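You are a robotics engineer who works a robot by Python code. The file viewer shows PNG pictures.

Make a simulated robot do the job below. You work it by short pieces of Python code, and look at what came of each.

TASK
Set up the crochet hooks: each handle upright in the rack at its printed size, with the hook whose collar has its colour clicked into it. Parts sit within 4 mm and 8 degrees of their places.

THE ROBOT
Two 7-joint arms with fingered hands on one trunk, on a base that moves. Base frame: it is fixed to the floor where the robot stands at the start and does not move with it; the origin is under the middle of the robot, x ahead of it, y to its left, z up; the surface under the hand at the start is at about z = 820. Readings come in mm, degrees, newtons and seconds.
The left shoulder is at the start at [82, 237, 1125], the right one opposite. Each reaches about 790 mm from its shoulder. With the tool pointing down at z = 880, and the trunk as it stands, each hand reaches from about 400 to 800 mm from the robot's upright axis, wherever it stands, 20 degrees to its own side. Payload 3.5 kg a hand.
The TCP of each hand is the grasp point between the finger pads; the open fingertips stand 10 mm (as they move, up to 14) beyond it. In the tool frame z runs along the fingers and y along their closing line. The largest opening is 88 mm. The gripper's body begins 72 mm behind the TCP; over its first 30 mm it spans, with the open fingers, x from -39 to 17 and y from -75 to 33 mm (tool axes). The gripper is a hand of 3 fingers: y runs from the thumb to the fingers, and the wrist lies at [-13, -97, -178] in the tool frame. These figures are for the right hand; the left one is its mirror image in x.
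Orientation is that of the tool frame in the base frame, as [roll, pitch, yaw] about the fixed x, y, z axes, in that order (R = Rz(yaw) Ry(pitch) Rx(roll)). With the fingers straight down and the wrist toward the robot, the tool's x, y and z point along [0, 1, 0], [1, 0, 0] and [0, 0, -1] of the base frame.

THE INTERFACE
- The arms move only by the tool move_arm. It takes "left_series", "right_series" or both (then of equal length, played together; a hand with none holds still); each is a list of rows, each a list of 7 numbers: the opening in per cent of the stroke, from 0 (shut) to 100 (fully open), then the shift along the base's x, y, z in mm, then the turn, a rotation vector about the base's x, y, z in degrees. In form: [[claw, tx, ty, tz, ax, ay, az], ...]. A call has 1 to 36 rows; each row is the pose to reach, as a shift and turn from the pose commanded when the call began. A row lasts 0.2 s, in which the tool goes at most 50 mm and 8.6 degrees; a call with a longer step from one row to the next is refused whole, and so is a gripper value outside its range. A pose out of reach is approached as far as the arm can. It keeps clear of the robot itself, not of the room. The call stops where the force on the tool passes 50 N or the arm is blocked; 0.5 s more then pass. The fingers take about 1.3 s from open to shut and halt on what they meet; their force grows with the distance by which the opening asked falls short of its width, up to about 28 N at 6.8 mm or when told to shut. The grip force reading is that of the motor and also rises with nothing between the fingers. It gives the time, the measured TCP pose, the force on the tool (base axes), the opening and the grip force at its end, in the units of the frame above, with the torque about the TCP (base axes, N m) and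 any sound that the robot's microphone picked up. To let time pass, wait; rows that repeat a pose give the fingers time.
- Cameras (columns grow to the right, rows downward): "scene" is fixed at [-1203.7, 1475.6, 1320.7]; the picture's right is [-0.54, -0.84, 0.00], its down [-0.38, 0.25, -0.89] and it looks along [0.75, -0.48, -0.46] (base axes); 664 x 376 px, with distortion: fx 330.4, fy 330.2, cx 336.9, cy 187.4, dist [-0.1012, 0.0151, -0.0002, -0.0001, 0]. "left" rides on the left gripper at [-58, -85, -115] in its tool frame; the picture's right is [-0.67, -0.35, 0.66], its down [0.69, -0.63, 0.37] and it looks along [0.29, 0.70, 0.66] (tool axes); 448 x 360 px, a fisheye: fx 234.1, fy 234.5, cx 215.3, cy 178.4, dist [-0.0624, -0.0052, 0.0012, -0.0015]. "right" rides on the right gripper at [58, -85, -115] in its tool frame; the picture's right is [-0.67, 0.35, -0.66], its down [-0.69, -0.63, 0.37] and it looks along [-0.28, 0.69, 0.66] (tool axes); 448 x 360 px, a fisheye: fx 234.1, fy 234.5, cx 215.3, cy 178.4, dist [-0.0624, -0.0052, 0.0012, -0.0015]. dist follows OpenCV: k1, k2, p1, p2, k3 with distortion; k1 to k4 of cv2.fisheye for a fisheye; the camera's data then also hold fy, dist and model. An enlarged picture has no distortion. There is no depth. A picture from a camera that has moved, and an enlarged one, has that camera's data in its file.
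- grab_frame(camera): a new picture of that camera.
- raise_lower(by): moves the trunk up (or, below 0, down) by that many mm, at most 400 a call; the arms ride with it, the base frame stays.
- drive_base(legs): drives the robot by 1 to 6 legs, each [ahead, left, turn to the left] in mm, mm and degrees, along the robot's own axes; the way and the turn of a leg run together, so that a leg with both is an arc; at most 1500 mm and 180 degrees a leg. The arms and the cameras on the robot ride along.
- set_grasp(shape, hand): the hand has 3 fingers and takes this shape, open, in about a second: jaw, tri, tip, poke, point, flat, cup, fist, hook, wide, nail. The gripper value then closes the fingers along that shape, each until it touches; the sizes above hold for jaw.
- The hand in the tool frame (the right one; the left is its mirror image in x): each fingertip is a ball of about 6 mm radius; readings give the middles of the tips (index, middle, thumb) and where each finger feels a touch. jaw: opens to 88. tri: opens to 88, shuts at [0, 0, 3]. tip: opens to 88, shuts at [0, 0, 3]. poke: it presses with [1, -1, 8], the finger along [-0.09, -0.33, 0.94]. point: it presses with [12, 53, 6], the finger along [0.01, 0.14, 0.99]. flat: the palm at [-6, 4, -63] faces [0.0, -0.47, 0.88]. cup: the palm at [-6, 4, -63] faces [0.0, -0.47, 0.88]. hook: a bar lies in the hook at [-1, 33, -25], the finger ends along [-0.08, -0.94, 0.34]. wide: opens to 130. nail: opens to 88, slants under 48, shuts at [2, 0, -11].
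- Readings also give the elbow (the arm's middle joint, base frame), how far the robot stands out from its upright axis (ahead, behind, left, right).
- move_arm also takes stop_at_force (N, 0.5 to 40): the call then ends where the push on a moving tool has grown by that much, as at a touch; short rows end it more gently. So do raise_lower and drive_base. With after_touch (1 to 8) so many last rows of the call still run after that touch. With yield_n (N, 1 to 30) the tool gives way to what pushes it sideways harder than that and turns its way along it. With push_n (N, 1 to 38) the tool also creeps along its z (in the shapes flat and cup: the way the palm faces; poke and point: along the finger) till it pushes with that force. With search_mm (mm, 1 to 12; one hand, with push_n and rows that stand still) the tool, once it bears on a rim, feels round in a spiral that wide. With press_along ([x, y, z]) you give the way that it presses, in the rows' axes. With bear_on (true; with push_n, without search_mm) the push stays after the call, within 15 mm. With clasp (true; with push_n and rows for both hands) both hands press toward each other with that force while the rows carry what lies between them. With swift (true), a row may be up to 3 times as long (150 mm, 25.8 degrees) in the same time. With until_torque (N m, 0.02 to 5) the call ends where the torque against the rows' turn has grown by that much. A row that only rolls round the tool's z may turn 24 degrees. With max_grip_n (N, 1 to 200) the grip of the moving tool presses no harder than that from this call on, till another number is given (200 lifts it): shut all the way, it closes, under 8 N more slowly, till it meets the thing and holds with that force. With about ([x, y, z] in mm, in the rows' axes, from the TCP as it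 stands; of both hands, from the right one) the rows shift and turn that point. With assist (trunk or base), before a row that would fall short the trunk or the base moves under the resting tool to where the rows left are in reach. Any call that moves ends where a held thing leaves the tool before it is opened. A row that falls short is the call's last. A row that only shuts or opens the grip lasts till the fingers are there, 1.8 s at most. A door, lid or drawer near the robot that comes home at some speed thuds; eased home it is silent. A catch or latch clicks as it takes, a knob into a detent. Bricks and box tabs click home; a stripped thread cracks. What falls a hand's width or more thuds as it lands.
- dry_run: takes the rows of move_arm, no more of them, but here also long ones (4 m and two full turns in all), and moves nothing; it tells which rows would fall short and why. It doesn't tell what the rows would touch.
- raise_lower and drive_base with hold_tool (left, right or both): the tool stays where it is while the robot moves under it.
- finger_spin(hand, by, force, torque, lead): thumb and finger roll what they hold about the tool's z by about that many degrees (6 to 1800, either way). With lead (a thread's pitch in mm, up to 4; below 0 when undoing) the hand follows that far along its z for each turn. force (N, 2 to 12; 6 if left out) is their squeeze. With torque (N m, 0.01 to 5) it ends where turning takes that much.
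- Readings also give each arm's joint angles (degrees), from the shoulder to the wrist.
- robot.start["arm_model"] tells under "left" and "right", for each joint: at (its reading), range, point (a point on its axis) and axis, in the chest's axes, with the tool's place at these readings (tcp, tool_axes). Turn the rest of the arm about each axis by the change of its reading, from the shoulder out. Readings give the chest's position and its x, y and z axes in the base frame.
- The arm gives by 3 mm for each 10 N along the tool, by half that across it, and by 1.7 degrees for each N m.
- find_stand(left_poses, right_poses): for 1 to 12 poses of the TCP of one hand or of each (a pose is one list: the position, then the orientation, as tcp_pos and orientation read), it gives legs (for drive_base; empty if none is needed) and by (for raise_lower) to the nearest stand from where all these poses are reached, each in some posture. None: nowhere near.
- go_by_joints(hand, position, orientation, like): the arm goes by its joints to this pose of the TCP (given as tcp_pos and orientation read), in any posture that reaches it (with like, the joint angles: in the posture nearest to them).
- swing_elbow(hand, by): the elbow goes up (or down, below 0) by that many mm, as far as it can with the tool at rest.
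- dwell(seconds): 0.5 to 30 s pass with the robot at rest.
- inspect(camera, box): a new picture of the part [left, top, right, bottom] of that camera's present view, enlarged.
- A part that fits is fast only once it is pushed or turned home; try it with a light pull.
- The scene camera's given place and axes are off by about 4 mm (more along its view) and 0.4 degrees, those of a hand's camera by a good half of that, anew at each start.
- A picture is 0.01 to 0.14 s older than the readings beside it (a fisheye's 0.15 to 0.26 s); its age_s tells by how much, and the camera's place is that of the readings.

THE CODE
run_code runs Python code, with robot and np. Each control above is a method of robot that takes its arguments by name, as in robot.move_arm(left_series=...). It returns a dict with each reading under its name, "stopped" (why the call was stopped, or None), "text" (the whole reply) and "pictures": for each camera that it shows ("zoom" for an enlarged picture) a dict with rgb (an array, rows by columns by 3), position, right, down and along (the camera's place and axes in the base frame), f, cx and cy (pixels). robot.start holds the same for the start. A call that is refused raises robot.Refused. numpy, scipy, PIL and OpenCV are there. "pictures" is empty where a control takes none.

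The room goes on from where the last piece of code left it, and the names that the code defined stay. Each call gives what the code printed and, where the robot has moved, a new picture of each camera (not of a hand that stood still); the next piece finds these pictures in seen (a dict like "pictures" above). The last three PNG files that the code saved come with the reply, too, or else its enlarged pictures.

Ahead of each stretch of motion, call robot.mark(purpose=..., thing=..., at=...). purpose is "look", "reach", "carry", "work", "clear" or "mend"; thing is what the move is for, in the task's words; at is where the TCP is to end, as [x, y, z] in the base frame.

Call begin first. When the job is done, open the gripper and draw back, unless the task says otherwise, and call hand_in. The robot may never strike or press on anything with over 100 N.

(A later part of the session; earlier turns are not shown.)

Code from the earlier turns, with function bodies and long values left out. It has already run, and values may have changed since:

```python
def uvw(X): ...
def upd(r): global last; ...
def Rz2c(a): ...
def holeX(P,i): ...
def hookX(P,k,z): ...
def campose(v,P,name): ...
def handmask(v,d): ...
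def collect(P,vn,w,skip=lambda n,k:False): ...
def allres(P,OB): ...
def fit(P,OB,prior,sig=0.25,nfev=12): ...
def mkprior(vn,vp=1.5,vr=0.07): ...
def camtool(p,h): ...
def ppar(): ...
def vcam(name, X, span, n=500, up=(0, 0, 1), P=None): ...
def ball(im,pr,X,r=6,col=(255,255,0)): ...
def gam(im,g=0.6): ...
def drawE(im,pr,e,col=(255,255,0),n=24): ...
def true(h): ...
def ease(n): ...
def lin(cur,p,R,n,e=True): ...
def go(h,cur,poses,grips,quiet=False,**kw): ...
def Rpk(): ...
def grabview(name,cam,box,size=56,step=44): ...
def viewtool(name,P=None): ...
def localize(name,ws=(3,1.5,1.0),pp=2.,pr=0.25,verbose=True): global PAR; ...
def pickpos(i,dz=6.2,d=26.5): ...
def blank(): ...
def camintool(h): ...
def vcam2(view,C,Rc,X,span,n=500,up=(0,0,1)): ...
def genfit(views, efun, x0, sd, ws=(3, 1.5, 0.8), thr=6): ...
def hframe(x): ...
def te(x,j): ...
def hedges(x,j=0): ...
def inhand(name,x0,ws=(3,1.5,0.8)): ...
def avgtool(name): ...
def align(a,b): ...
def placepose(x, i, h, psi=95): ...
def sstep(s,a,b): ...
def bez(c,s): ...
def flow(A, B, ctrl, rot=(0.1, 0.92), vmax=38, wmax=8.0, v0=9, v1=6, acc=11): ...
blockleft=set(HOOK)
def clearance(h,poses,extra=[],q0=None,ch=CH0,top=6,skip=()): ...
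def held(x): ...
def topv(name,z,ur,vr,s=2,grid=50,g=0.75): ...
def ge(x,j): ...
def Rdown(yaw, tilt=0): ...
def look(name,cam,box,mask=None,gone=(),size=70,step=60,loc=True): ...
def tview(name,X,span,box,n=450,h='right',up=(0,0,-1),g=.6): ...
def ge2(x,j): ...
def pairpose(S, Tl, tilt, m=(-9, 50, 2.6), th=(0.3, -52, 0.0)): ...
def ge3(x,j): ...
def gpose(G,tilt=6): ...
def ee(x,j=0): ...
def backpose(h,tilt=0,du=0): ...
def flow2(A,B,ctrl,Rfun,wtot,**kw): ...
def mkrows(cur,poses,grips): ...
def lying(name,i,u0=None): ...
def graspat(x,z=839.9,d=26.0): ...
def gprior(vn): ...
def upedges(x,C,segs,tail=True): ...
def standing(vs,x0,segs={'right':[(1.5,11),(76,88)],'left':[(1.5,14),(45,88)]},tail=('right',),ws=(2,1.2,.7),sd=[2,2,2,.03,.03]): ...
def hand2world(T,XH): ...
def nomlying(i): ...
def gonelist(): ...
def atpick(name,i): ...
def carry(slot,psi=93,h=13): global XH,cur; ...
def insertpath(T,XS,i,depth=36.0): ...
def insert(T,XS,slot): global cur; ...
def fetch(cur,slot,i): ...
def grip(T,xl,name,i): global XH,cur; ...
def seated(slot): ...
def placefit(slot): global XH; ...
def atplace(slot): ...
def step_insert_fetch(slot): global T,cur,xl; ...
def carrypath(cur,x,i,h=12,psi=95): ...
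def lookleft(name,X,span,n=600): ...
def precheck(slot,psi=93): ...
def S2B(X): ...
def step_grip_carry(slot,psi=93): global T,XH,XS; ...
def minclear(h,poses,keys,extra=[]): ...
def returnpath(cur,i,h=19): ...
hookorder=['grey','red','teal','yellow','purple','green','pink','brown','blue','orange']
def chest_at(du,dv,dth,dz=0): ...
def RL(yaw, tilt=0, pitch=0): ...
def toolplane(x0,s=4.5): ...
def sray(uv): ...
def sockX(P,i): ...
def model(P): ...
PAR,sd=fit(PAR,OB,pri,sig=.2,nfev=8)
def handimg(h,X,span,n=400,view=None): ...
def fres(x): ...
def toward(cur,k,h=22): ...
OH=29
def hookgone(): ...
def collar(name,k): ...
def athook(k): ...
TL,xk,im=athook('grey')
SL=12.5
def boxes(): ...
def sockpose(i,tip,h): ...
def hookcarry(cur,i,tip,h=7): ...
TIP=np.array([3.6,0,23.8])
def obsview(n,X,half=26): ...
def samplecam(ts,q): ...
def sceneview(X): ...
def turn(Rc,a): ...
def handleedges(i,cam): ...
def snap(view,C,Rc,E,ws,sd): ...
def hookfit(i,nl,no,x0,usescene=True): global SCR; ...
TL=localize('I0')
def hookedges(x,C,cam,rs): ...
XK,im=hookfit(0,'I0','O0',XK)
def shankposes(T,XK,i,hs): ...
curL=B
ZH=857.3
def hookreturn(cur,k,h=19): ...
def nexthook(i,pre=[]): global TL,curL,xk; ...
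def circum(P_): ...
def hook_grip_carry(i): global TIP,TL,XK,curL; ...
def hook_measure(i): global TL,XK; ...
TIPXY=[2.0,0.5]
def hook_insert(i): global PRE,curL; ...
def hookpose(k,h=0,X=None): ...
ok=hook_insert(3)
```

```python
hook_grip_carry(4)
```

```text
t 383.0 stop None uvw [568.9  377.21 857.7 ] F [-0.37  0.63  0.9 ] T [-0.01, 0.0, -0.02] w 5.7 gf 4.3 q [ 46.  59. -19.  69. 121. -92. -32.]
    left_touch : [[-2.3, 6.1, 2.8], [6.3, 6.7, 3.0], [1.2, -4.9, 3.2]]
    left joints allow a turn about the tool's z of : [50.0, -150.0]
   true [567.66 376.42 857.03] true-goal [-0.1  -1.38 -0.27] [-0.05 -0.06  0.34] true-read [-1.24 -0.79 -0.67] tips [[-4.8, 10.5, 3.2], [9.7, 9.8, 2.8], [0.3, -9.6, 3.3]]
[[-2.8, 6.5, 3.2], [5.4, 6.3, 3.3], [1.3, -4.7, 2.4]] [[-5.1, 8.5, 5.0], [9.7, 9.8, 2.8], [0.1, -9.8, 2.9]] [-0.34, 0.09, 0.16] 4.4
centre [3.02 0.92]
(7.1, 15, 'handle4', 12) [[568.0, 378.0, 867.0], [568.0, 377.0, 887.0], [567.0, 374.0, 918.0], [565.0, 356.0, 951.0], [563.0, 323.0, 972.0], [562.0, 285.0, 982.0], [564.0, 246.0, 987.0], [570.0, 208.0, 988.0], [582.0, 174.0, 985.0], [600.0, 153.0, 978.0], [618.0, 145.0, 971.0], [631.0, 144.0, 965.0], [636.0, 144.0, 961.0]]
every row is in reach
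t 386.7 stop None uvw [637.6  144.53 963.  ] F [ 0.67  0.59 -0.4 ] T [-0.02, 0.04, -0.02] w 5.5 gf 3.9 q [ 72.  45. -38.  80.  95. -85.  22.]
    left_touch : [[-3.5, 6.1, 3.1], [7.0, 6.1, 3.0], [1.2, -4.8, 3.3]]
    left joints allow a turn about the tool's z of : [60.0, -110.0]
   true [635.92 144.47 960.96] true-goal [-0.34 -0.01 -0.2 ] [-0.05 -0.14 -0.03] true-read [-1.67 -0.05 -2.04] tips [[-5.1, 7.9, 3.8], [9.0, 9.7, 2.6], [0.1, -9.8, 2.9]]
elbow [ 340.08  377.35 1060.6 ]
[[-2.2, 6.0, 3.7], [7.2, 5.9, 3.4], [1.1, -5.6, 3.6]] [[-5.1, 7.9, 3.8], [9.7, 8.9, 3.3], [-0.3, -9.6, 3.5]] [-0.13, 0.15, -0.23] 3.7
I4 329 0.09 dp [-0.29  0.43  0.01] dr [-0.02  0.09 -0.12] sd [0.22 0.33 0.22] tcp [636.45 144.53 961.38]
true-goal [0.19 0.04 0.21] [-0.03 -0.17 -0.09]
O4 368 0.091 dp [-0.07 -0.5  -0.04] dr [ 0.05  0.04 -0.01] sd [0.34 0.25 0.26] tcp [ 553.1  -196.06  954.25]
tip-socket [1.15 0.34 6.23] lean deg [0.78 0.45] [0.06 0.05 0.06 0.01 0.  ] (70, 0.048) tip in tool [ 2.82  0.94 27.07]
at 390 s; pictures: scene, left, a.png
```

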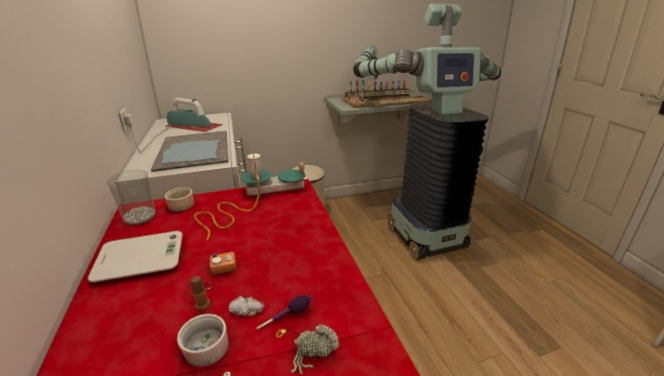

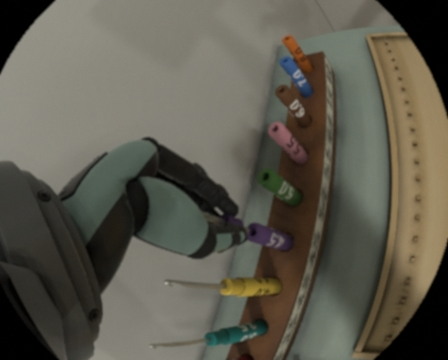

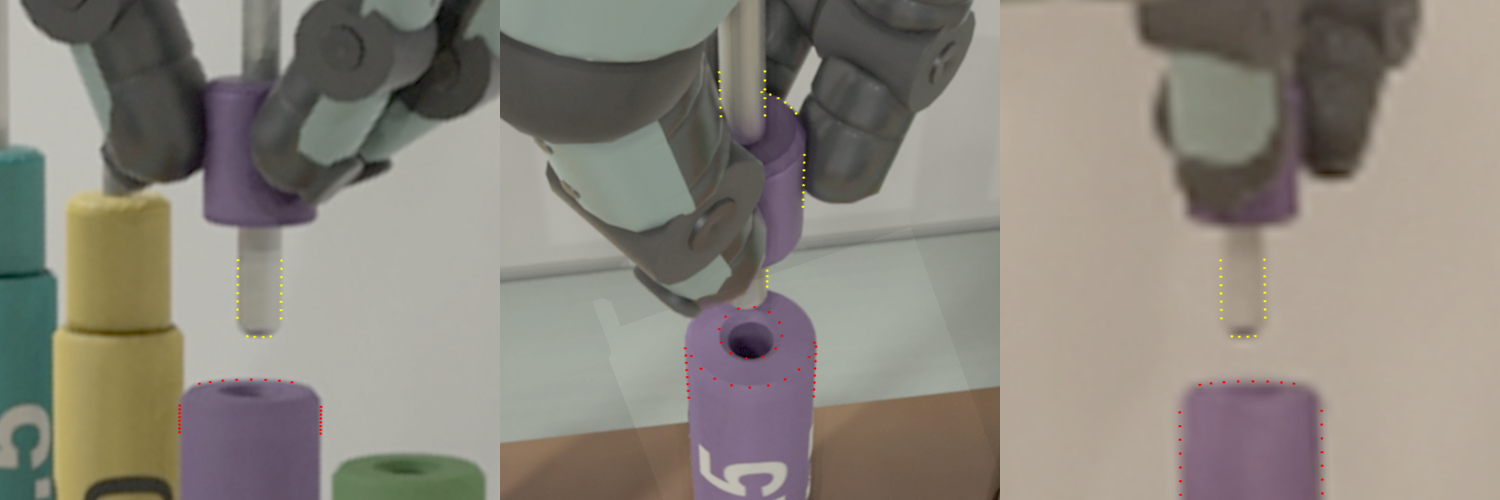

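```python
ok=hook_insert(4)
print(ok)
if ok: nexthook(4,PRE)
```

```text
t 394.4 stop None uvw [636.42 143.49 942.5 ] F [-0.12  0.07  0.2 ] T [0.02, 0.01, -0.04] w 5.7 gf 4.5 q [ 70.  45. -38.  80.  92. -82.  21.]
    left_touch : [[-1.4, 5.5, 2.5], [6.7, 5.5, 3.2], [1.6, -5.1, 3.0]]
    left joints allow a turn about the tool's z of : [60.0, -110.0]
   true [634.37 143.67 941.25] true-goal [-0.56 -0.31 -1.35] [-0.1   0.1  -0.03] true-read [-2.05  0.18 -1.25] tips [[-5.1, 7.9, 3.8], [10.0, 10.2, 2.8], [1.2, -8.7, 2.9]]
t 395.9 stop None uvw [635.02 145.3  940.2 ] F [-0.8  -0.11  7.9 ] T [-0.03, -0.03, -0.02] w 4.9 gf 10.9 q [ 69.  44. -38.  80.  92. -82.  21.]
    left_mean force : [-0.13, 0.2, 7.23]
    left_touch : [[-2.3, 6.3, 3.3], [7.5, 6.8, 3.0], [0.9, -4.1, 2.9]]
    right_mean force : [0.17, -0.25, -0.07]
    left joints allow a turn about the tool's z of : [60.0, -110.0]
    heard : snap
   true [635.03 143.76 939.39] true-goal [ 0.1  -0.22 -3.21] [-0.16 -0.19  0.02] true-read [ 0.01 -1.53 -0.81] tips [[-5.3, 7.1, 2.4], [9.2, 9.2, 2.9], [0.2, -8.0, 1.6]]
HEARD snap sink 2.798988279271157
True
(4.0, 1, 'hook_green', 12) 15
every row is in reach
t 400.9 stop None uvw [484.82 319.38 877.4 ] F [-0.68 -0.18  0.6 ] T [-0.01, 0.03, 0.01] w 25.9 gf 0.1 q [ 30.  68. -14. 101. 118. -83. -16.]
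    left joints allow a turn about the tool's z of : [80.0, -120.0]
   true [482.37 318.1  875.99] true-goal [-2.38  0.54 -0.31] [0.07 0.1  0.13] true-read [-2.45 -1.28 -1.41] tips [[-4.8, 17.7, 2.8], [9.2, 18.7, 3.8], [-0.1, -19.6, 1.5]]
elbow [ 176.02  502.21 1017.7 ]
Qgreen 328 0.076 dp [ 0.46 -1.21  0.13] dr [ 0.12 -0.04 -0.07] sd [0.19 0.08 0.2 ] tcp [484.49 318.19 876.25]
true-goal [-0.26  0.63 -0.05] [ 0.19 -0.01 -0.01] [[-4.8, 17.7, 2.8], [9.2, 18.7, 3.8], [-0.1, -19.6, 1.5]] [-0.08, 0.65, -0.06]
collar green [485.33 317.59] shift [-0.68  0.26] (28, 0.055)
OS4 297 0.136 dp [-0.22 -0.15  0.16] dr [ 0.01  0.02 -0.01] sd [0.37 0.28 0.3 ] tcp [ 552.9  -195.8   954.42]
at 404 s; pictures: scene, left, a.png
```

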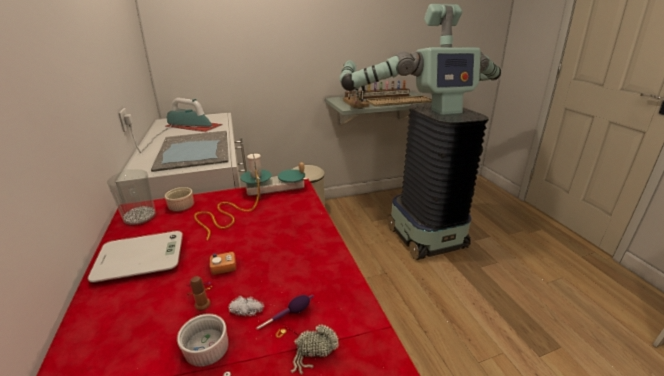

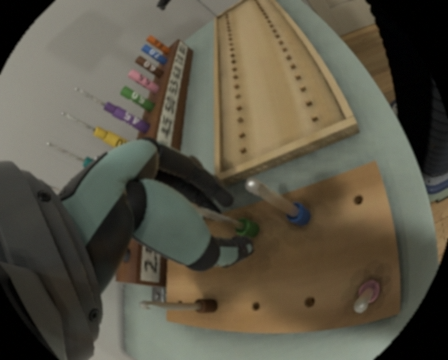

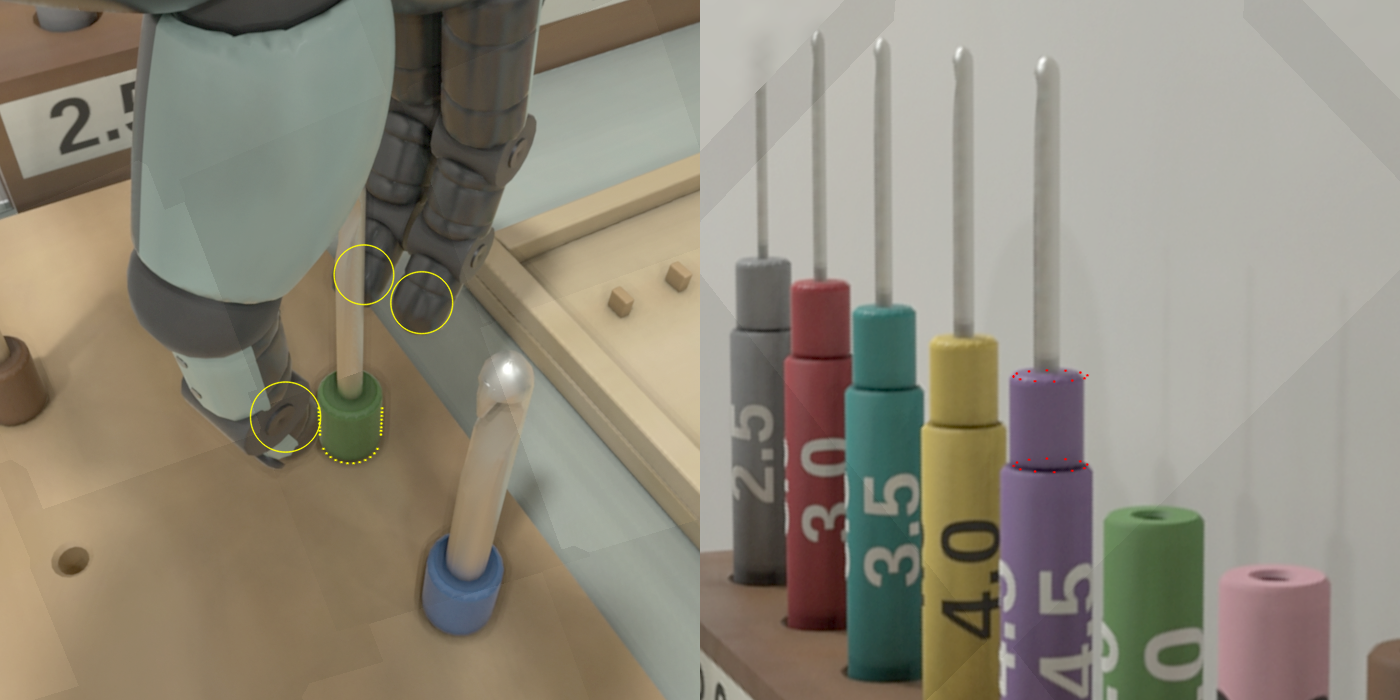

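```python
hook_grip_carry(5)
```

```text
t 408.9 stop None uvw [484.79 317.93 857.6 ] F [-0.19 -0.05  0.3 ] T [-0.02, 0.02, 0.02] w 5.6 gf 3.8 q [ 29.  66. -15. 100. 115. -82. -18.]
    left_touch : [[-4.0, 4.5, 2.8], [6.5, 4.4, 4.0], [-0.1, -4.9, 2.1]]
    left joints allow a turn about the tool's z of : [220.0, -120.0]
   true [483.11 316.93 857.28] true-goal [-0.97 -0.89 -0.02] [ 0.22 -0.04  0.03] true-read [-1.69 -1.   -0.32] tips [[-5.3, 8.9, 2.8], [8.9, 6.5, 4.5], [0.3, -10.7, 2.2]]
[[-3.4, 4.7, 2.8], [5.9, 4.0, 2.7], [-0.5, -6.1, 3.5]] [[-5.3, 8.9, 2.8], [10.3, 5.9, 3.0], [0.5, -10.7, 2.2]] [-0.33, -0.29, -0.03] 3.4
GRIP DOUBTFUL
at 409 s; pictures: scene, left
```

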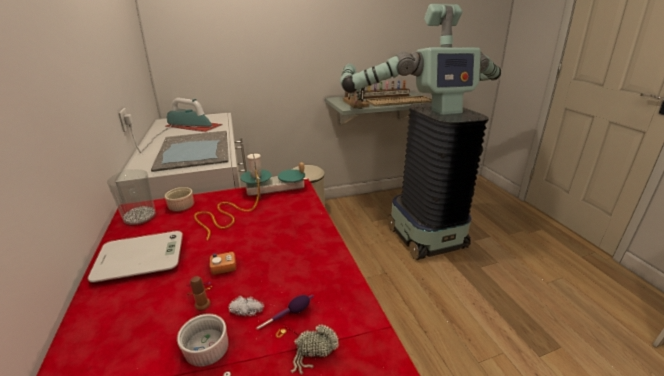

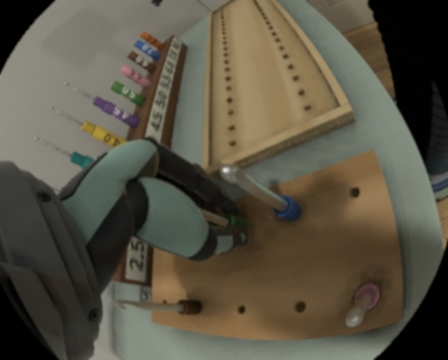

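```python
import inspect, dis
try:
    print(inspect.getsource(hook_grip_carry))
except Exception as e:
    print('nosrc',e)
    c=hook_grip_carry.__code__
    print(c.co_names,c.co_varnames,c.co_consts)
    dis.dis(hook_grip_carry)
```

```text
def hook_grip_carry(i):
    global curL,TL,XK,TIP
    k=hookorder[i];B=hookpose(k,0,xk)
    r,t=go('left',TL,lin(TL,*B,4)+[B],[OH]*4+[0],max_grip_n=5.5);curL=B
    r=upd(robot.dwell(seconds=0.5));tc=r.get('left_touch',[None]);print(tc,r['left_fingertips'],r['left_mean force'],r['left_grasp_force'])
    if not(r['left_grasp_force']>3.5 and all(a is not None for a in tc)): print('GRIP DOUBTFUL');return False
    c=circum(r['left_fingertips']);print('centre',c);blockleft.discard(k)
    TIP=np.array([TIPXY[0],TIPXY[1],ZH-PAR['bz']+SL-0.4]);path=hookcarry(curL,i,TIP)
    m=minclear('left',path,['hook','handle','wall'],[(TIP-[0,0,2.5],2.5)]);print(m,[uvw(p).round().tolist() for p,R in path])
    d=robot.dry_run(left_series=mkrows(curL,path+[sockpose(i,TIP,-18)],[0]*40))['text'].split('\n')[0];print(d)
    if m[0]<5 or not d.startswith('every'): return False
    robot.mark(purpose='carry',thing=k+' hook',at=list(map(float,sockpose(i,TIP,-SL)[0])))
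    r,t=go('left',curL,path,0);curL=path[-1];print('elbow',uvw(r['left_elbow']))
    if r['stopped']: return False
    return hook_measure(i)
at 409 s; pictures: none, as the robot has not moved
```

```python
def hook_carry_only(i):
    global curL,TL,XK,TIP
    k=hookorder[i];blockleft.discard(k)
    TIP=np.array([TIPXY[0],TIPXY[1],ZH-PAR['bz']+SL-0.4]);path=hookcarry(curL,i,TIP)
    m=minclear('left',path,['hook','handle','wall'],[(TIP-[0,0,2.5],2.5)]);print(m,[uvw(p).round().tolist() for p,R in path])
    d=robot.dry_run(left_series=mkrows(curL,path+[sockpose(i,TIP,-18)],[0]*40))['text'].split('\n')[0];print(d)
    if m[0]<5 or not d.startswith('every'): return False
    robot.mark(purpose='carry',thing=k+' hook',at=list(map(float,sockpose(i,TIP,-SL)[0])))
    r,t=go('left',curL,path,0);curL=path[-1];print('elbow',uvw(r['left_elbow']))
    if r['stopped']: return False
    return hook_measure(i)
def hook_grip_carry(i):
    global curL,TL,XK,TIP
    k=hookorder[i];B=hookpose(k,0,xk)
    r,t=go('left',TL,lin(TL,*B,4)+[B],[OH]*4+[0],max_grip_n=5.5);curL=B
    r=upd(robot.dwell(seconds=0.5));tc=r.get('left_touch',[None]);print(tc,r['left_fingertips'],r['left_mean force'],r['left_grasp_force'])
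    if not(r['left_grasp_force']>2.8 and all(a is not None for a in tc)): print('GRIP DOUBTFUL');return False
    print('centre',circum(r['left_fingertips']))
    return hook_carry_only(i)
hook_carry_only(5)
```

```text
(7.1, 15, 'handle5', 13) [[484.0, 318.0, 866.0], [484.0, 318.0, 885.0], [485.0, 315.0, 913.0], [488.0, 301.0, 946.0], [496.0, 273.0, 969.0], [507.0, 239.0, 980.0], [521.0, 205.0, 986.0], [537.0, 172.0, 988.0], [558.0, 141.0, 986.0], [580.0, 117.0, 982.0], [602.0, 104.0, 977.0], [620.0, 99.0, 970.0], [631.0, 99.0, 964.0], [636.0, 99.0, 961.0]]
every row is in reach
t 414.5 stop None uvw [638.89  99.79 960.3 ] F [0.23 1.09 0.6 ] T [0.0, -0.02, -0.02] w 3.4 gf 5.5 q [ 75.  40. -40.  78.  92. -85.  27.]
    left_touch : [[-3.5, 6.0, 3.2], [5.4, 4.1, 4.2], [0.0, -6.2, 2.8]]
    left joints allow a turn about the tool's z of : [60.0, -130.0]
   true [635.66  98.64 960.55] true-goal [-0.81  0.06 -0.59] [ 0.04  0.14 -0.03] true-read [-3.23 -1.15  0.25] tips [[-5.9, 9.1, 4.7], [8.2, 6.2, 4.9], [-0.1, -10.5, 3.2]]
elbow [ 354.04  346.17 1061.3 ]
[[-3.7, 6.2, 3.0], [5.7, 4.5, 2.8], [-0.9, -6.3, 3.2]] [[-5.9, 9.1, 4.7], [9.2, 6.4, 2.9], [-1.9, -10.6, 2.3]] [-0.3, -0.08, -0.15] 5.7
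I5 331 0.097 dp [ 0.1  -0.54  1.07] dr [ 0.18 -0.02  0.01] sd [0.23 0.34 0.2 ] tcp [637.22  99.02 961.39]
true-goal [0.75 0.44 0.25] [ 0.19 -0.02  0.07]
O5 364 0.098 dp [-0.14 -0.68  0.02] dr [ 0.05  0.05 -0.03] sd [0.34 0.24 0.26] tcp [ 553.09 -196.28  954.28]
tip-socket [-1.39  0.37  5.43] lean deg [ 3.01 -1.19] [0.06 0.05 0.05 0.01 0.  ] (69, 0.058) tip in tool [ 0.45 -0.99 27.91]
at 418 s; pictures: scene, left, a.png
```

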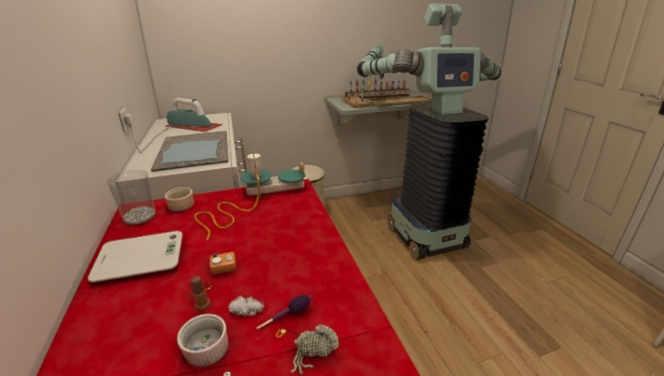

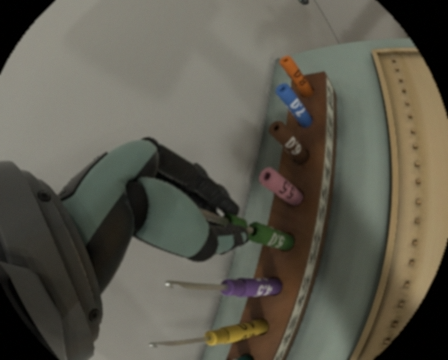

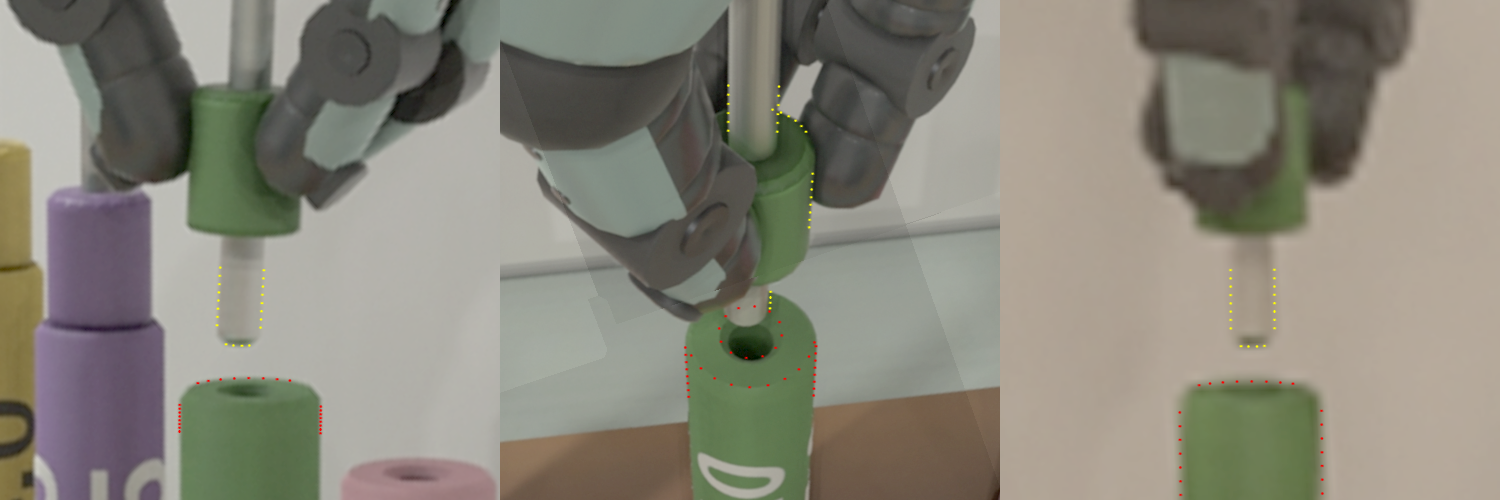

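```python
ok=hook_insert(5)
print(ok)
if ok: nexthook(5,PRE)
```

```text
t 422.3 stop None uvw [638.    99.25 943.8 ] F [-0.46 -0.22  0.  ] T [-0.01, 0.03, 0.0] w 4.1 gf 4.1 q [ 71.  40. -40.  81.  87. -80.  25.]
    left_touch : [[-2.5, 5.1, 3.1], [6.1, 3.0, 3.3], [0.6, -4.9, 3.0]]
    left joints allow a turn about the tool's z of : [60.0, -110.0]
   true [635.58  97.97 942.46] true-goal [-1.56 -1.25 -1.  ] [-0.25  0.06  0.06] true-read [-2.42 -1.27 -1.34] tips [[-5.3, 9.2, 2.9], [9.7, 5.9, 4.1], [-0.6, -10.3, 3.3]]
t 423.5 stop None uvw [638.14  97.94 939.6 ] F [-0.79 -0.52  9.9 ] T [0.01, 0.02, 0.01] w 6.2 gf 11.1 q [ 70.  40. -40.  81.  86. -79.  25.]
    left_mean force : [-0.32, 0.4, 6.77]
    left_touch : [[-3.6, 5.5, 2.7], [6.8, 4.0, 3.2], [-0.1, -5.1, 2.5]]
    right_mean force : [-0.16, -0.21, 0.03]
    left joints allow a turn about the tool's z of : [60.0, -110.0]
    heard : snap
   true [635.95  98.2  939.1 ] true-goal [-1.19 -1.03 -4.36] [-0.23 -0.17 -0.11] true-read [-2.18  0.26 -0.5 ] tips [[-6.4, 7.9, 3.1], [9.4, 6.1, 2.8], [-0.6, -9.4, 2.5]]
HEARD snap sink 4.114321821464841
True
(2.8, 2, 'hook_set5', 0) 17
every row is in reach
t 428.9 stop None uvw [402.56 377.2  879.5 ] F [-0.43 -0.32  0.4 ] T [0.04, 0.0, 0.01] w 26.7 gf 0.1 q [  4.  71.  10. 110. 125. -86. -22.]
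    left joints allow a turn about the tool's z of : [220.0, -120.0]
   true [400.57 377.13 878.27] true-goal [-0.3  -0.12  1.97] [-0.44 -0.06  0.22] true-read [-1.99 -0.07 -1.23] tips [[-4.8, 19.3, 3.3], [9.4, 17.9, 3.5], [0.2, -20.3, 1.5]]
elbow [  83.98  524.79 1025.3 ]
Qpink 347 0.113 dp [-0.43 -1.08  0.56] dr [ 0.11  0.01 -0.08] sd [0.16 0.11 0.32] tcp [401.42 376.22 879.43]
true-goal [ 0.55 -1.02  3.13] [-0.36 -0.03  0.18] [[-4.8, 19.3, 3.3], [9.4, 17.9, 3.5], [0.2, -20.3, 1.5]] [-0.19, 0.15, 0.25]
collar pink [402.16 376.9 ] shift [ 0.03 -0.1 ] (24, 0.046)
OS5 269 0.271 dp [-0.63 -0.04  0.26] dr [-0.01  0.01 -0.07] sd [0.38 0.3  0.33] tcp [ 552.59 -195.89  954.52]
at 432 s; pictures: scene, left, a.png
```

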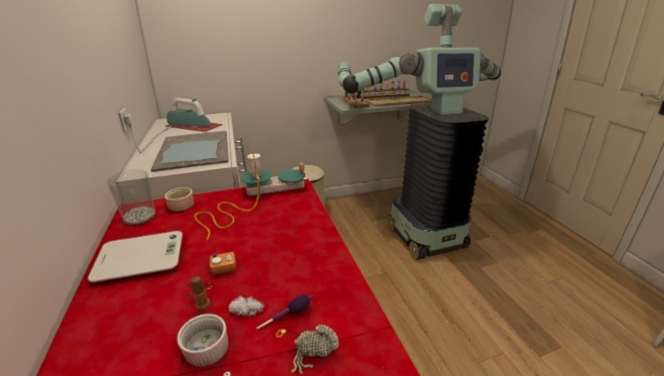

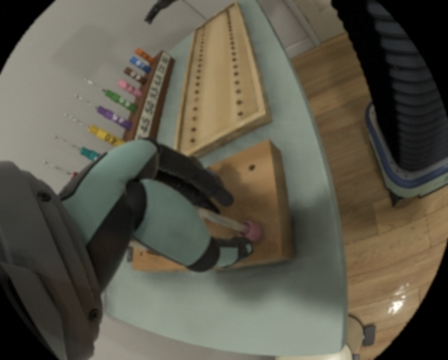

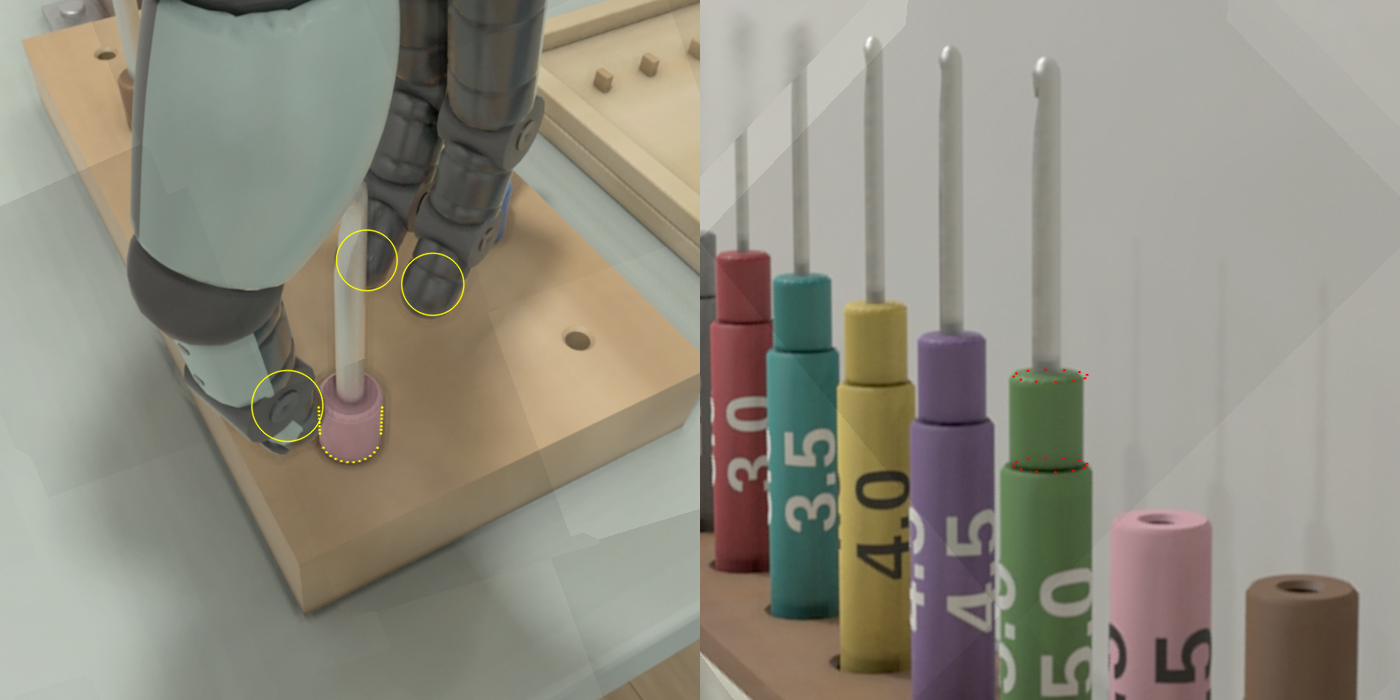

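```python
hook_grip_carry(6)
```

```text
t 437.2 stop None uvw [400.71 377.54 857.5 ] F [-0.26 -0.17 -0.1 ] T [-0.02, 0.02, -0.02] w 5.4 gf 4.3 q [  3.  69.   8. 109. 122. -85. -24.]
    left_touch : [[-3.6, 3.0, 3.4], [6.2, 2.4, 4.5], [1.4, -8.3, 2.0]]
    left joints allow a turn about the tool's z of : [220.0, -120.0]
   true [399.31 377.26 856.33] true-goal [-1.59  0.12 -0.97] [ 0.08 -0.12 -0.24] true-read [-1.4  -0.28 -1.17] tips [[-4.5, 6.5, 3.8], [9.2, 6.9, 2.9], [0.5, -12.5, 2.2]]
[[-2.8, 3.4, 5.1], [5.2, 1.8, 3.0], [0.9, -7.1, 1.6]] [[-5.9, 7.2, 3.7], [9.2, 6.9, 2.9], [0.5, -12.5, 2.2]] [-0.31, -0.61, -0.08] 3.9
centre [ 1.48 -1.29]
(7.1, 15, 'handle6', 16) [[401.0, 377.0, 867.0], [401.0, 377.0, 886.0], [403.0, 372.0, 914.0], [410.0, 354.0, 945.0], [423.0, 324.0, 964.0], [438.0, 291.0, 975.0], [454.0, 258.0, 981.0], [472.0, 224.0, 985.0], [490.0, 191.0, 987.0], [510.0, 159.0, 988.0], [531.0, 128.0, 987.0], [555.0, 99.0, 985.0], [579.0, 75.0, 981.0], [601.0, 60.0, 976.0], [619.0, 54.0, 970.0], [631.0, 53.0, 965.0], [636.0, 53.0, 961.0]]
every row is in reach
t 441.7 stop None uvw [636.52  53.27 960.8 ] F [ 0.67 -0.96  0.3 ] T [-0.01, 0.0, 0.01] w 5.5 gf 5.4 q [ 78.  34. -43.  76.  89. -84.  30.]
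    left_touch : [[-2.3, 3.6, 4.4], [7.1, 3.0, 2.5], [1.0, -7.6, 2.1]]
    left joints allow a turn about the tool's z of : [60.0, -120.0]
   true [633.9   52.87 960.8 ] true-goal [-1.96  0.01 -0.35] [ 0.1   0.21 -0.32] true-read [-2.62 -0.4  -0.  ] tips [[-4.6, 6.4, 2.5], [9.2, 6.5, 3.1], [0.5, -12.5, 2.2]]
elbow [ 364.77  316.73 1063.4 ]
[[-1.7, 3.3, 2.4], [7.0, 3.9, 2.6], [2.6, -7.9, 1.3]] [[-4.6, 6.4, 2.5], [8.9, 6.5, 2.6], [1.0, -12.0, 1.7]] [0.06, -0.04, 0.16] 6.0
I6 317 0.077 dp [ 1.7  -0.06 -0.62] dr [ 0.12  0.04 -0.06] sd [0.23 0.24 0.2 ] tcp [635.7   52.7  960.01]
true-goal [-0.16 -0.16 -1.14] [ 0.15  0.35 -0.33]
O6 312 0.103 dp [-0.21 -0.22  0.05] dr [-0.03  0.03 -0.09] sd [0.34 0.24 0.31] tcp [ 553.07 -196.02  954.24]
tip-socket [-1.12  2.54  6.05] lean deg [ 0.38 -0.54] [0.06 0.05 0.08 0.01 0.  ] (68, 0.067) tip in tool [ 3.41 -1.88 25.9 ]
at 445 s; pictures: scene, left, a.png
```

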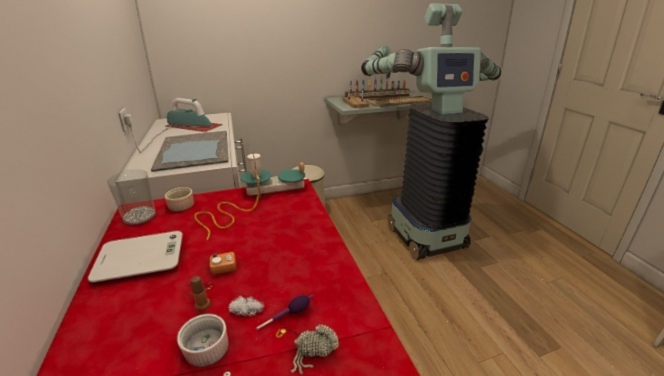

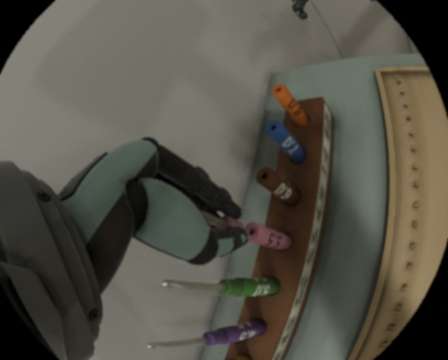

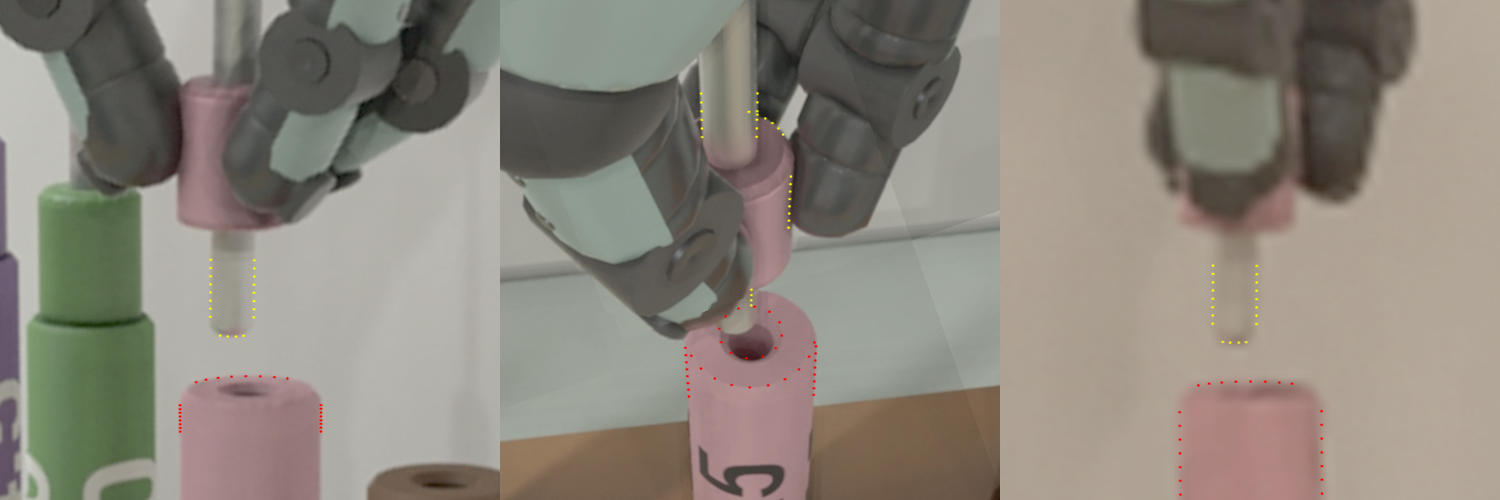

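```python
ok=hook_insert(6)
print(ok)
if ok: nexthook(6,PRE)
```

```text
t 448.6 stop None uvw [636.92  50.17 941.4 ] F [0.26 0.59 0.2 ] T [-0.01, -0.02, 0.02] w 6.6 gf 6.1 q [ 75.  34. -43.  76.  86. -81.  29.]
    left_touch : [[-2.7, 3.9, 4.1], [6.6, 3.3, 2.1], [1.2, -6.9, 1.8]]
    left joints allow a turn about the tool's z of : [50.0, -120.0]
   true [633.83  49.48 941.15] true-goal [-2.82 -0.92 -0.34] [-0.14 -0.2   0.07] true-read [-3.09 -0.69 -0.25] tips [[-4.4, 6.5, 4.0], [10.3, 6.5, 3.6], [0.2, -10.9, 2.1]]
t 449.8 stop None uvw [637.15  51.26 940.4 ] F [-0.07 -0.12 10.  ] T [0.07, -0.03, -0.01] w 4.7 gf 10.9 q [ 75.  33. -43.  75.  86. -81.  28.]
    left_mean force : [0.03, -0.1, 7.43]
    left_touch : [[-3.2, 3.4, 2.4], [6.0, 4.5, 4.2], [2.2, -7.5, 2.8]]
    right_mean force : [-0.01, 0.12, 0.01]
    left joints allow a turn about the tool's z of : [50.0, -120.0]
    heard : snap
   true [636.47  49.48 938.18] true-goal [-0.18 -0.92 -3.31] [-0.31 -0.36 -0.03] true-read [-0.68 -1.78 -2.22] tips [[-6.3, 4.3, 3.0], [8.9, 7.1, 3.4], [0.2, -10.7, 2.2]]
HEARD snap sink 2.1969174804789873
True
(1.9, 2, 'hook_set6', 0) 17
every row is in reach
t 455.4 stop None uvw [526.44 378.27 878.  ] F [ 0.48  0.54 -0.4 ] T [-0.02, -0.01, 0.02] w 25.1 gf 0.1 q [ 36.  65. -13.  83. 123. -92. -26.]
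    left joints allow a turn about the tool's z of : [70.0, -140.0]
   true [524.   377.64 877.79] true-goal [-2.51  0.13  1.49] [-0.33 -0.51  0.21] true-read [-2.45 -0.63 -0.21] tips [[-4.7, 18.5, 5.0], [8.5, 19.0, 4.1], [0.1, -20.1, 1.8]]
elbow [ 200.24  493.05 1018.4 ]
Qbrown 264 0.072 dp [ 0.58 -0.93  0.67] dr [ 0.19  0.15 -0.03] sd [0.27 0.13 0.16] tcp [525.65 377.54 878.33]
true-goal [-0.86  0.03  2.03] [-0.13 -0.36  0.17] [[-4.7, 18.5, 5.0], [8.5, 19.0, 4.1], [0.1, -20.1, 1.8]] [0.01, 0.09, -0.52]
collar brown [527.25 377.1 ] shift [-0.51 -0.17] (27, 0.32)
OS6 210 0.35 dp [-0.54  0.22 -0.04] dr [ 0.08  0.04 -0.11] sd [0.46 0.3  0.33] tcp [ 552.64 -195.6   954.31]
at 459 s; pictures: scene, left, a.png
```

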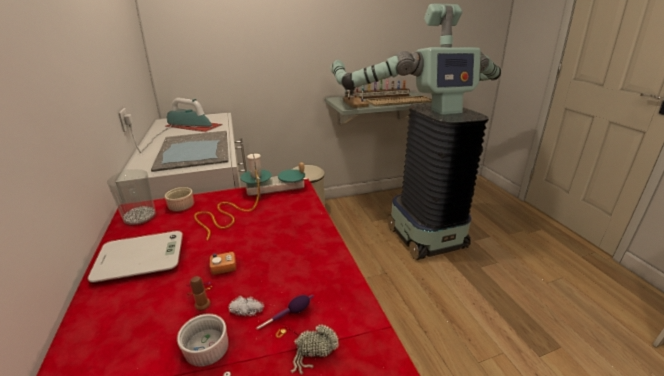

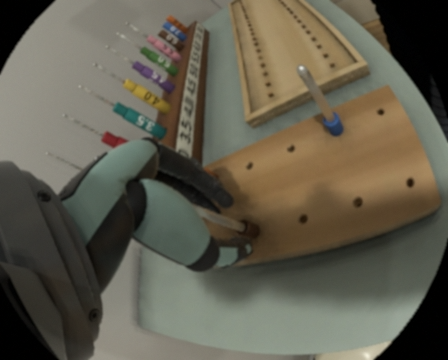

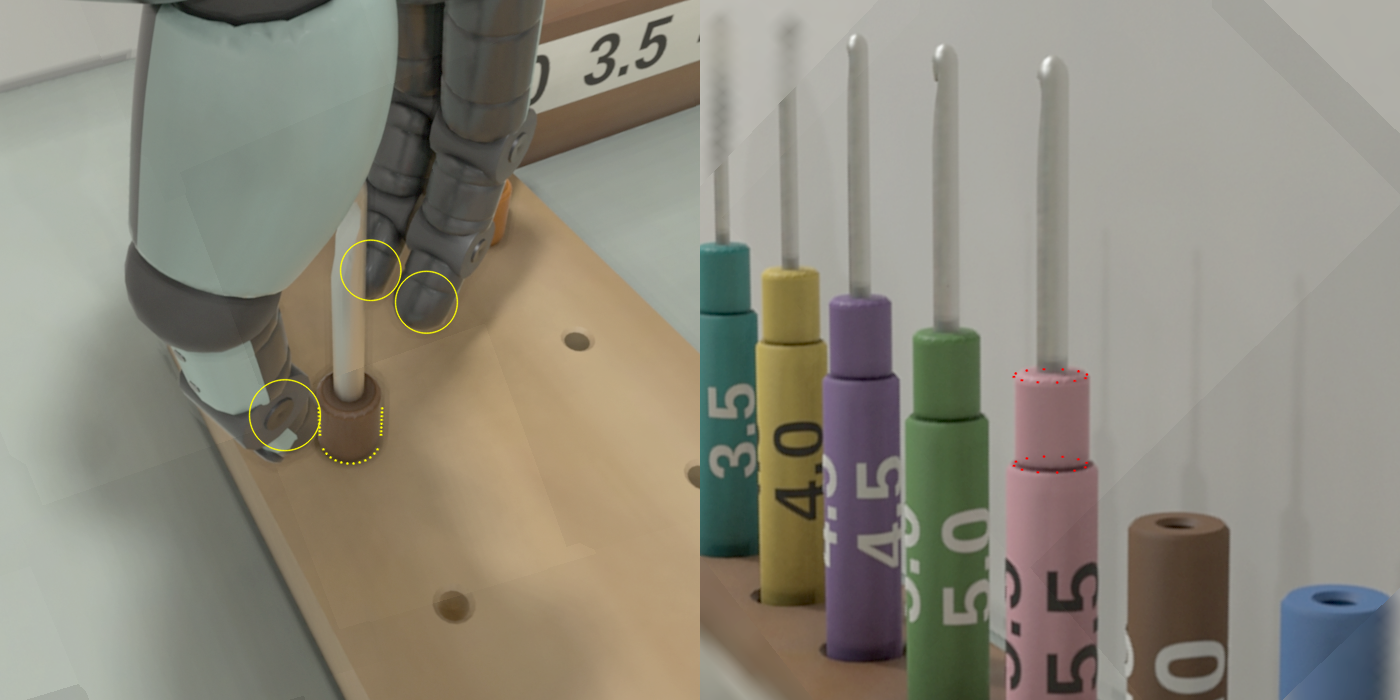

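```python
hook_grip_carry(7)
```

```text
t 463.3 stop None uvw [527.2  379.71 857.1 ] F [0.14 0.24 0.1 ] T [0.02, -0.01, 0.01] w 2.2 gf 4.2 q [ 35.  62. -12.  81. 121. -92. -28.]
    left_touch : [[-3.3, 4.4, 3.8], [5.5, 4.2, 2.6], [0.1, -6.0, 3.3]]
    left joints allow a turn about the tool's z of : [80.0, -140.0]
   true [524.54 379.45 857.18] true-goal [-1.45  2.11 -0.12] [-0.07  0.05  0.16] true-read [-2.66 -0.26  0.08] tips [[-6.0, 8.3, 4.3], [9.9, 6.9, 3.1], [-0.6, -11.0, 3.6]]
[[-3.3, 5.9, 4.1], [7.0, 3.7, 2.9], [0.2, -6.5, 2.9]] [[-6.0, 8.3, 4.3], [9.9, 6.9, 3.1], [0.3, -9.4, 2.5]] [-0.18, -0.17, 0.28] 4.3
centre [1.36 0.95]
(7.1, 15, 'handle7', 15) [[526.0, 377.0, 867.0], [526.0, 377.0, 888.0], [526.0, 370.0, 919.0], [527.0, 345.0, 949.0], [529.0, 310.0, 966.0], [532.0, 271.0, 976.0], [536.0, 232.0, 982.0], [541.0, 193.0, 986.0], [548.0, 154.0, 987.0], [556.0, 115.0, 988.0], [568.0, 77.0, 986.0], [582.0, 43.0, 983.0], [600.0, 19.0, 978.0], [617.0, 8.0, 971.0], [630.0, 6.0, 965.0], [636.0, 6.0, 961.0]]
every row is in reach
t 467.6 stop None uvw [637.37   6.66 960.8 ] F [ 0.23 -0.87 -0.8 ] T [0.0, 0.0, -0.01] w 2.8 gf 5.5 q [ 81.  28. -44.  71.  86. -84.  33.]
    left_touch : [[-3.7, 5.0, 3.5], [5.7, 5.5, 4.5], [0.5, -6.4, 2.2]]
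    left joints allow a turn about the tool's z of : [50.0, -100.0]
   true [635.08   5.13 960.56] true-goal [-0.83 -1.21 -0.63] [-0.2   0.22  0.12] true-read [-2.29 -1.53 -0.24] tips [[-6.5, 6.7, 4.6], [8.6, 7.8, 4.3], [0.3, -9.4, 2.5]]
elbow [ 374.59  277.33 1066.8 ]
[[-3.2, 5.3, 3.8], [6.4, 4.3, 3.9], [-0.1, -5.9, 3.6]] [[-6.5, 6.7, 4.6], [8.6, 7.8, 4.3], [0.3, -9.4, 2.5]] [0.28, 0.12, -0.3] 5.2
I7 278 0.096 dp [0.81 0.94 0.31] dr [ 0.13 -0.03 -0.04] sd [0.25 0.32 0.2 ] tcp [637.01   7.44 960.69]
true-goal [ 1.1  1.1 -0.5] [-0.07  0.19  0.07]
O7 202 0.174 dp [-0.08 -0.13 -0.12] dr [-0.01  0.03 -0.08] sd [0.36 0.25 0.32] tcp [ 553.16 -195.87  954.11]
tip-socket [1.15 1.14 5.76] lean deg [0.37 0.56] [0.06 0.05 0.08 0.01 0.  ] (70, 0.062) tip in tool [ 2.14  0.55 26.81]
at 471 s; pictures: scene, left, a.png
```

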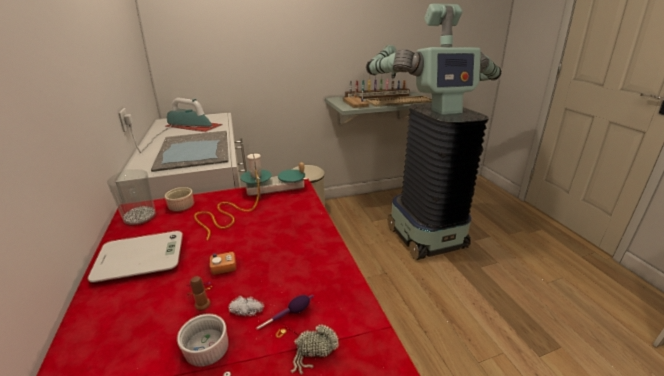

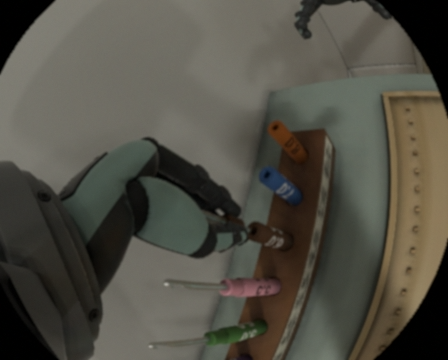

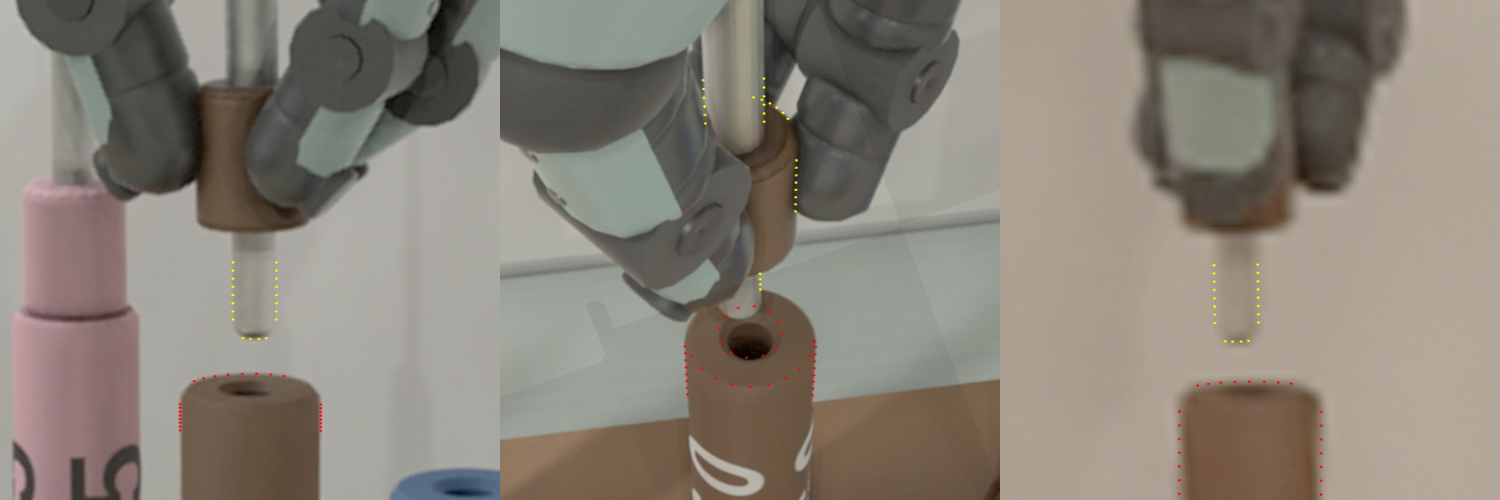

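```python
ok=hook_insert(7)
print(ok)
if ok: nexthook(7,PRE)
```

```text
t 474.4 stop None uvw [636.31   4.   943.4 ] F [-0.31 -0.39 -0.5 ] T [0.02, -0.02, 0.06] w 2.2 gf 5.6 q [ 79.  28. -45.  72.  83. -82.  33.]
    left_touch : [[-2.9, 4.5, 3.3], [5.9, 5.0, 3.9], [0.0, -5.6, 3.2]]
    left joints allow a turn about the tool's z of : [50.0, -100.0]
   true [635.17   4.21 942.38] true-goal [-0.52 -1.83 -0.03] [ 0.13 -0.33  0.08] true-read [-1.14  0.21 -1.02] tips [[-6.5, 6.7, 4.6], [9.6, 6.8, 3.4], [0.3, -9.4, 2.5]]
t 475.6 stop None uvw [635.37   3.65 941.4 ] F [ 0.56 -0.58 11.2 ] T [-0.05, -0.03, 0.03] w 2.2 gf 11.4 q [ 79.  27. -45.  72.  82. -82.  32.]
    left_mean force : [0.22, 0.08, 7.85]
    left_touch : [[-1.6, 4.8, 3.7], [6.5, 4.6, 4.5], [-0.7, -5.8, 4.1]]
    right_mean force : [-0.09, 0.07, 0.14]
    left joints allow a turn about the tool's z of : [50.0, -100.0]
    heard : snap
   true [635.22   3.87 940.41] true-goal [-0.47 -2.17 -2.  ] [ 0.08 -0.51 -0.01] true-read [-0.15  0.22 -0.99] tips [[-5.3, 7.5, 3.3], [9.6, 6.8, 3.4], [0.3, -9.4, 2.5]]
HEARD snap sink 1.5039181439568665
True
(3.6, 2, 'hook_set7', 0) 17
every row is in reach
t 481.1 stop None uvw [442.94 317.08 878.5 ] F [ 0.2  -0.36 -0.2 ] T [0.02, 0.01, -0.01] w 23.6 gf 0.0 q [ 19.  67.  -4. 110. 116. -85. -12.]
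    left joints allow a turn about the tool's z of : [230.0, -120.0]
   true [440.2  317.23 878.62] true-goal [-2.67 -0.23  2.32] [ 0.13 -0.14 -0.04] true-read [-2.73  0.16  0.12] tips [[-3.2, 18.7, 3.5], [8.9, 17.8, 2.5], [0.4, -20.5, 3.4]]
elbow [ 143.78  511.63 1005.9 ]
Qblue 329 0.123 dp [ 0.15 -1.04 -0.36] dr [ 0.04 -0.06 -0.06] sd [0.19 0.16 0.38] tcp [442.1  316.24 878.51]
true-goal [-0.77 -1.23  2.21] [ 0.16 -0.19 -0.14] [[-3.2, 18.7, 3.5], [8.9, 17.8, 2.5], [0.4, -20.5, 3.4]] [0.43, 0.35, 0.64]
collar blue [443.1  318.09] shift [-1.03  0.86] (24, 0.05)
OS7 161 0.433 dp [0.01 0.52 0.86] dr [-0.02  0.01 -0.03] sd [0.53 0.37 0.37] tcp [ 553.   -195.15  955.1 ]
at 484 s; pictures: scene, left, a.png
```

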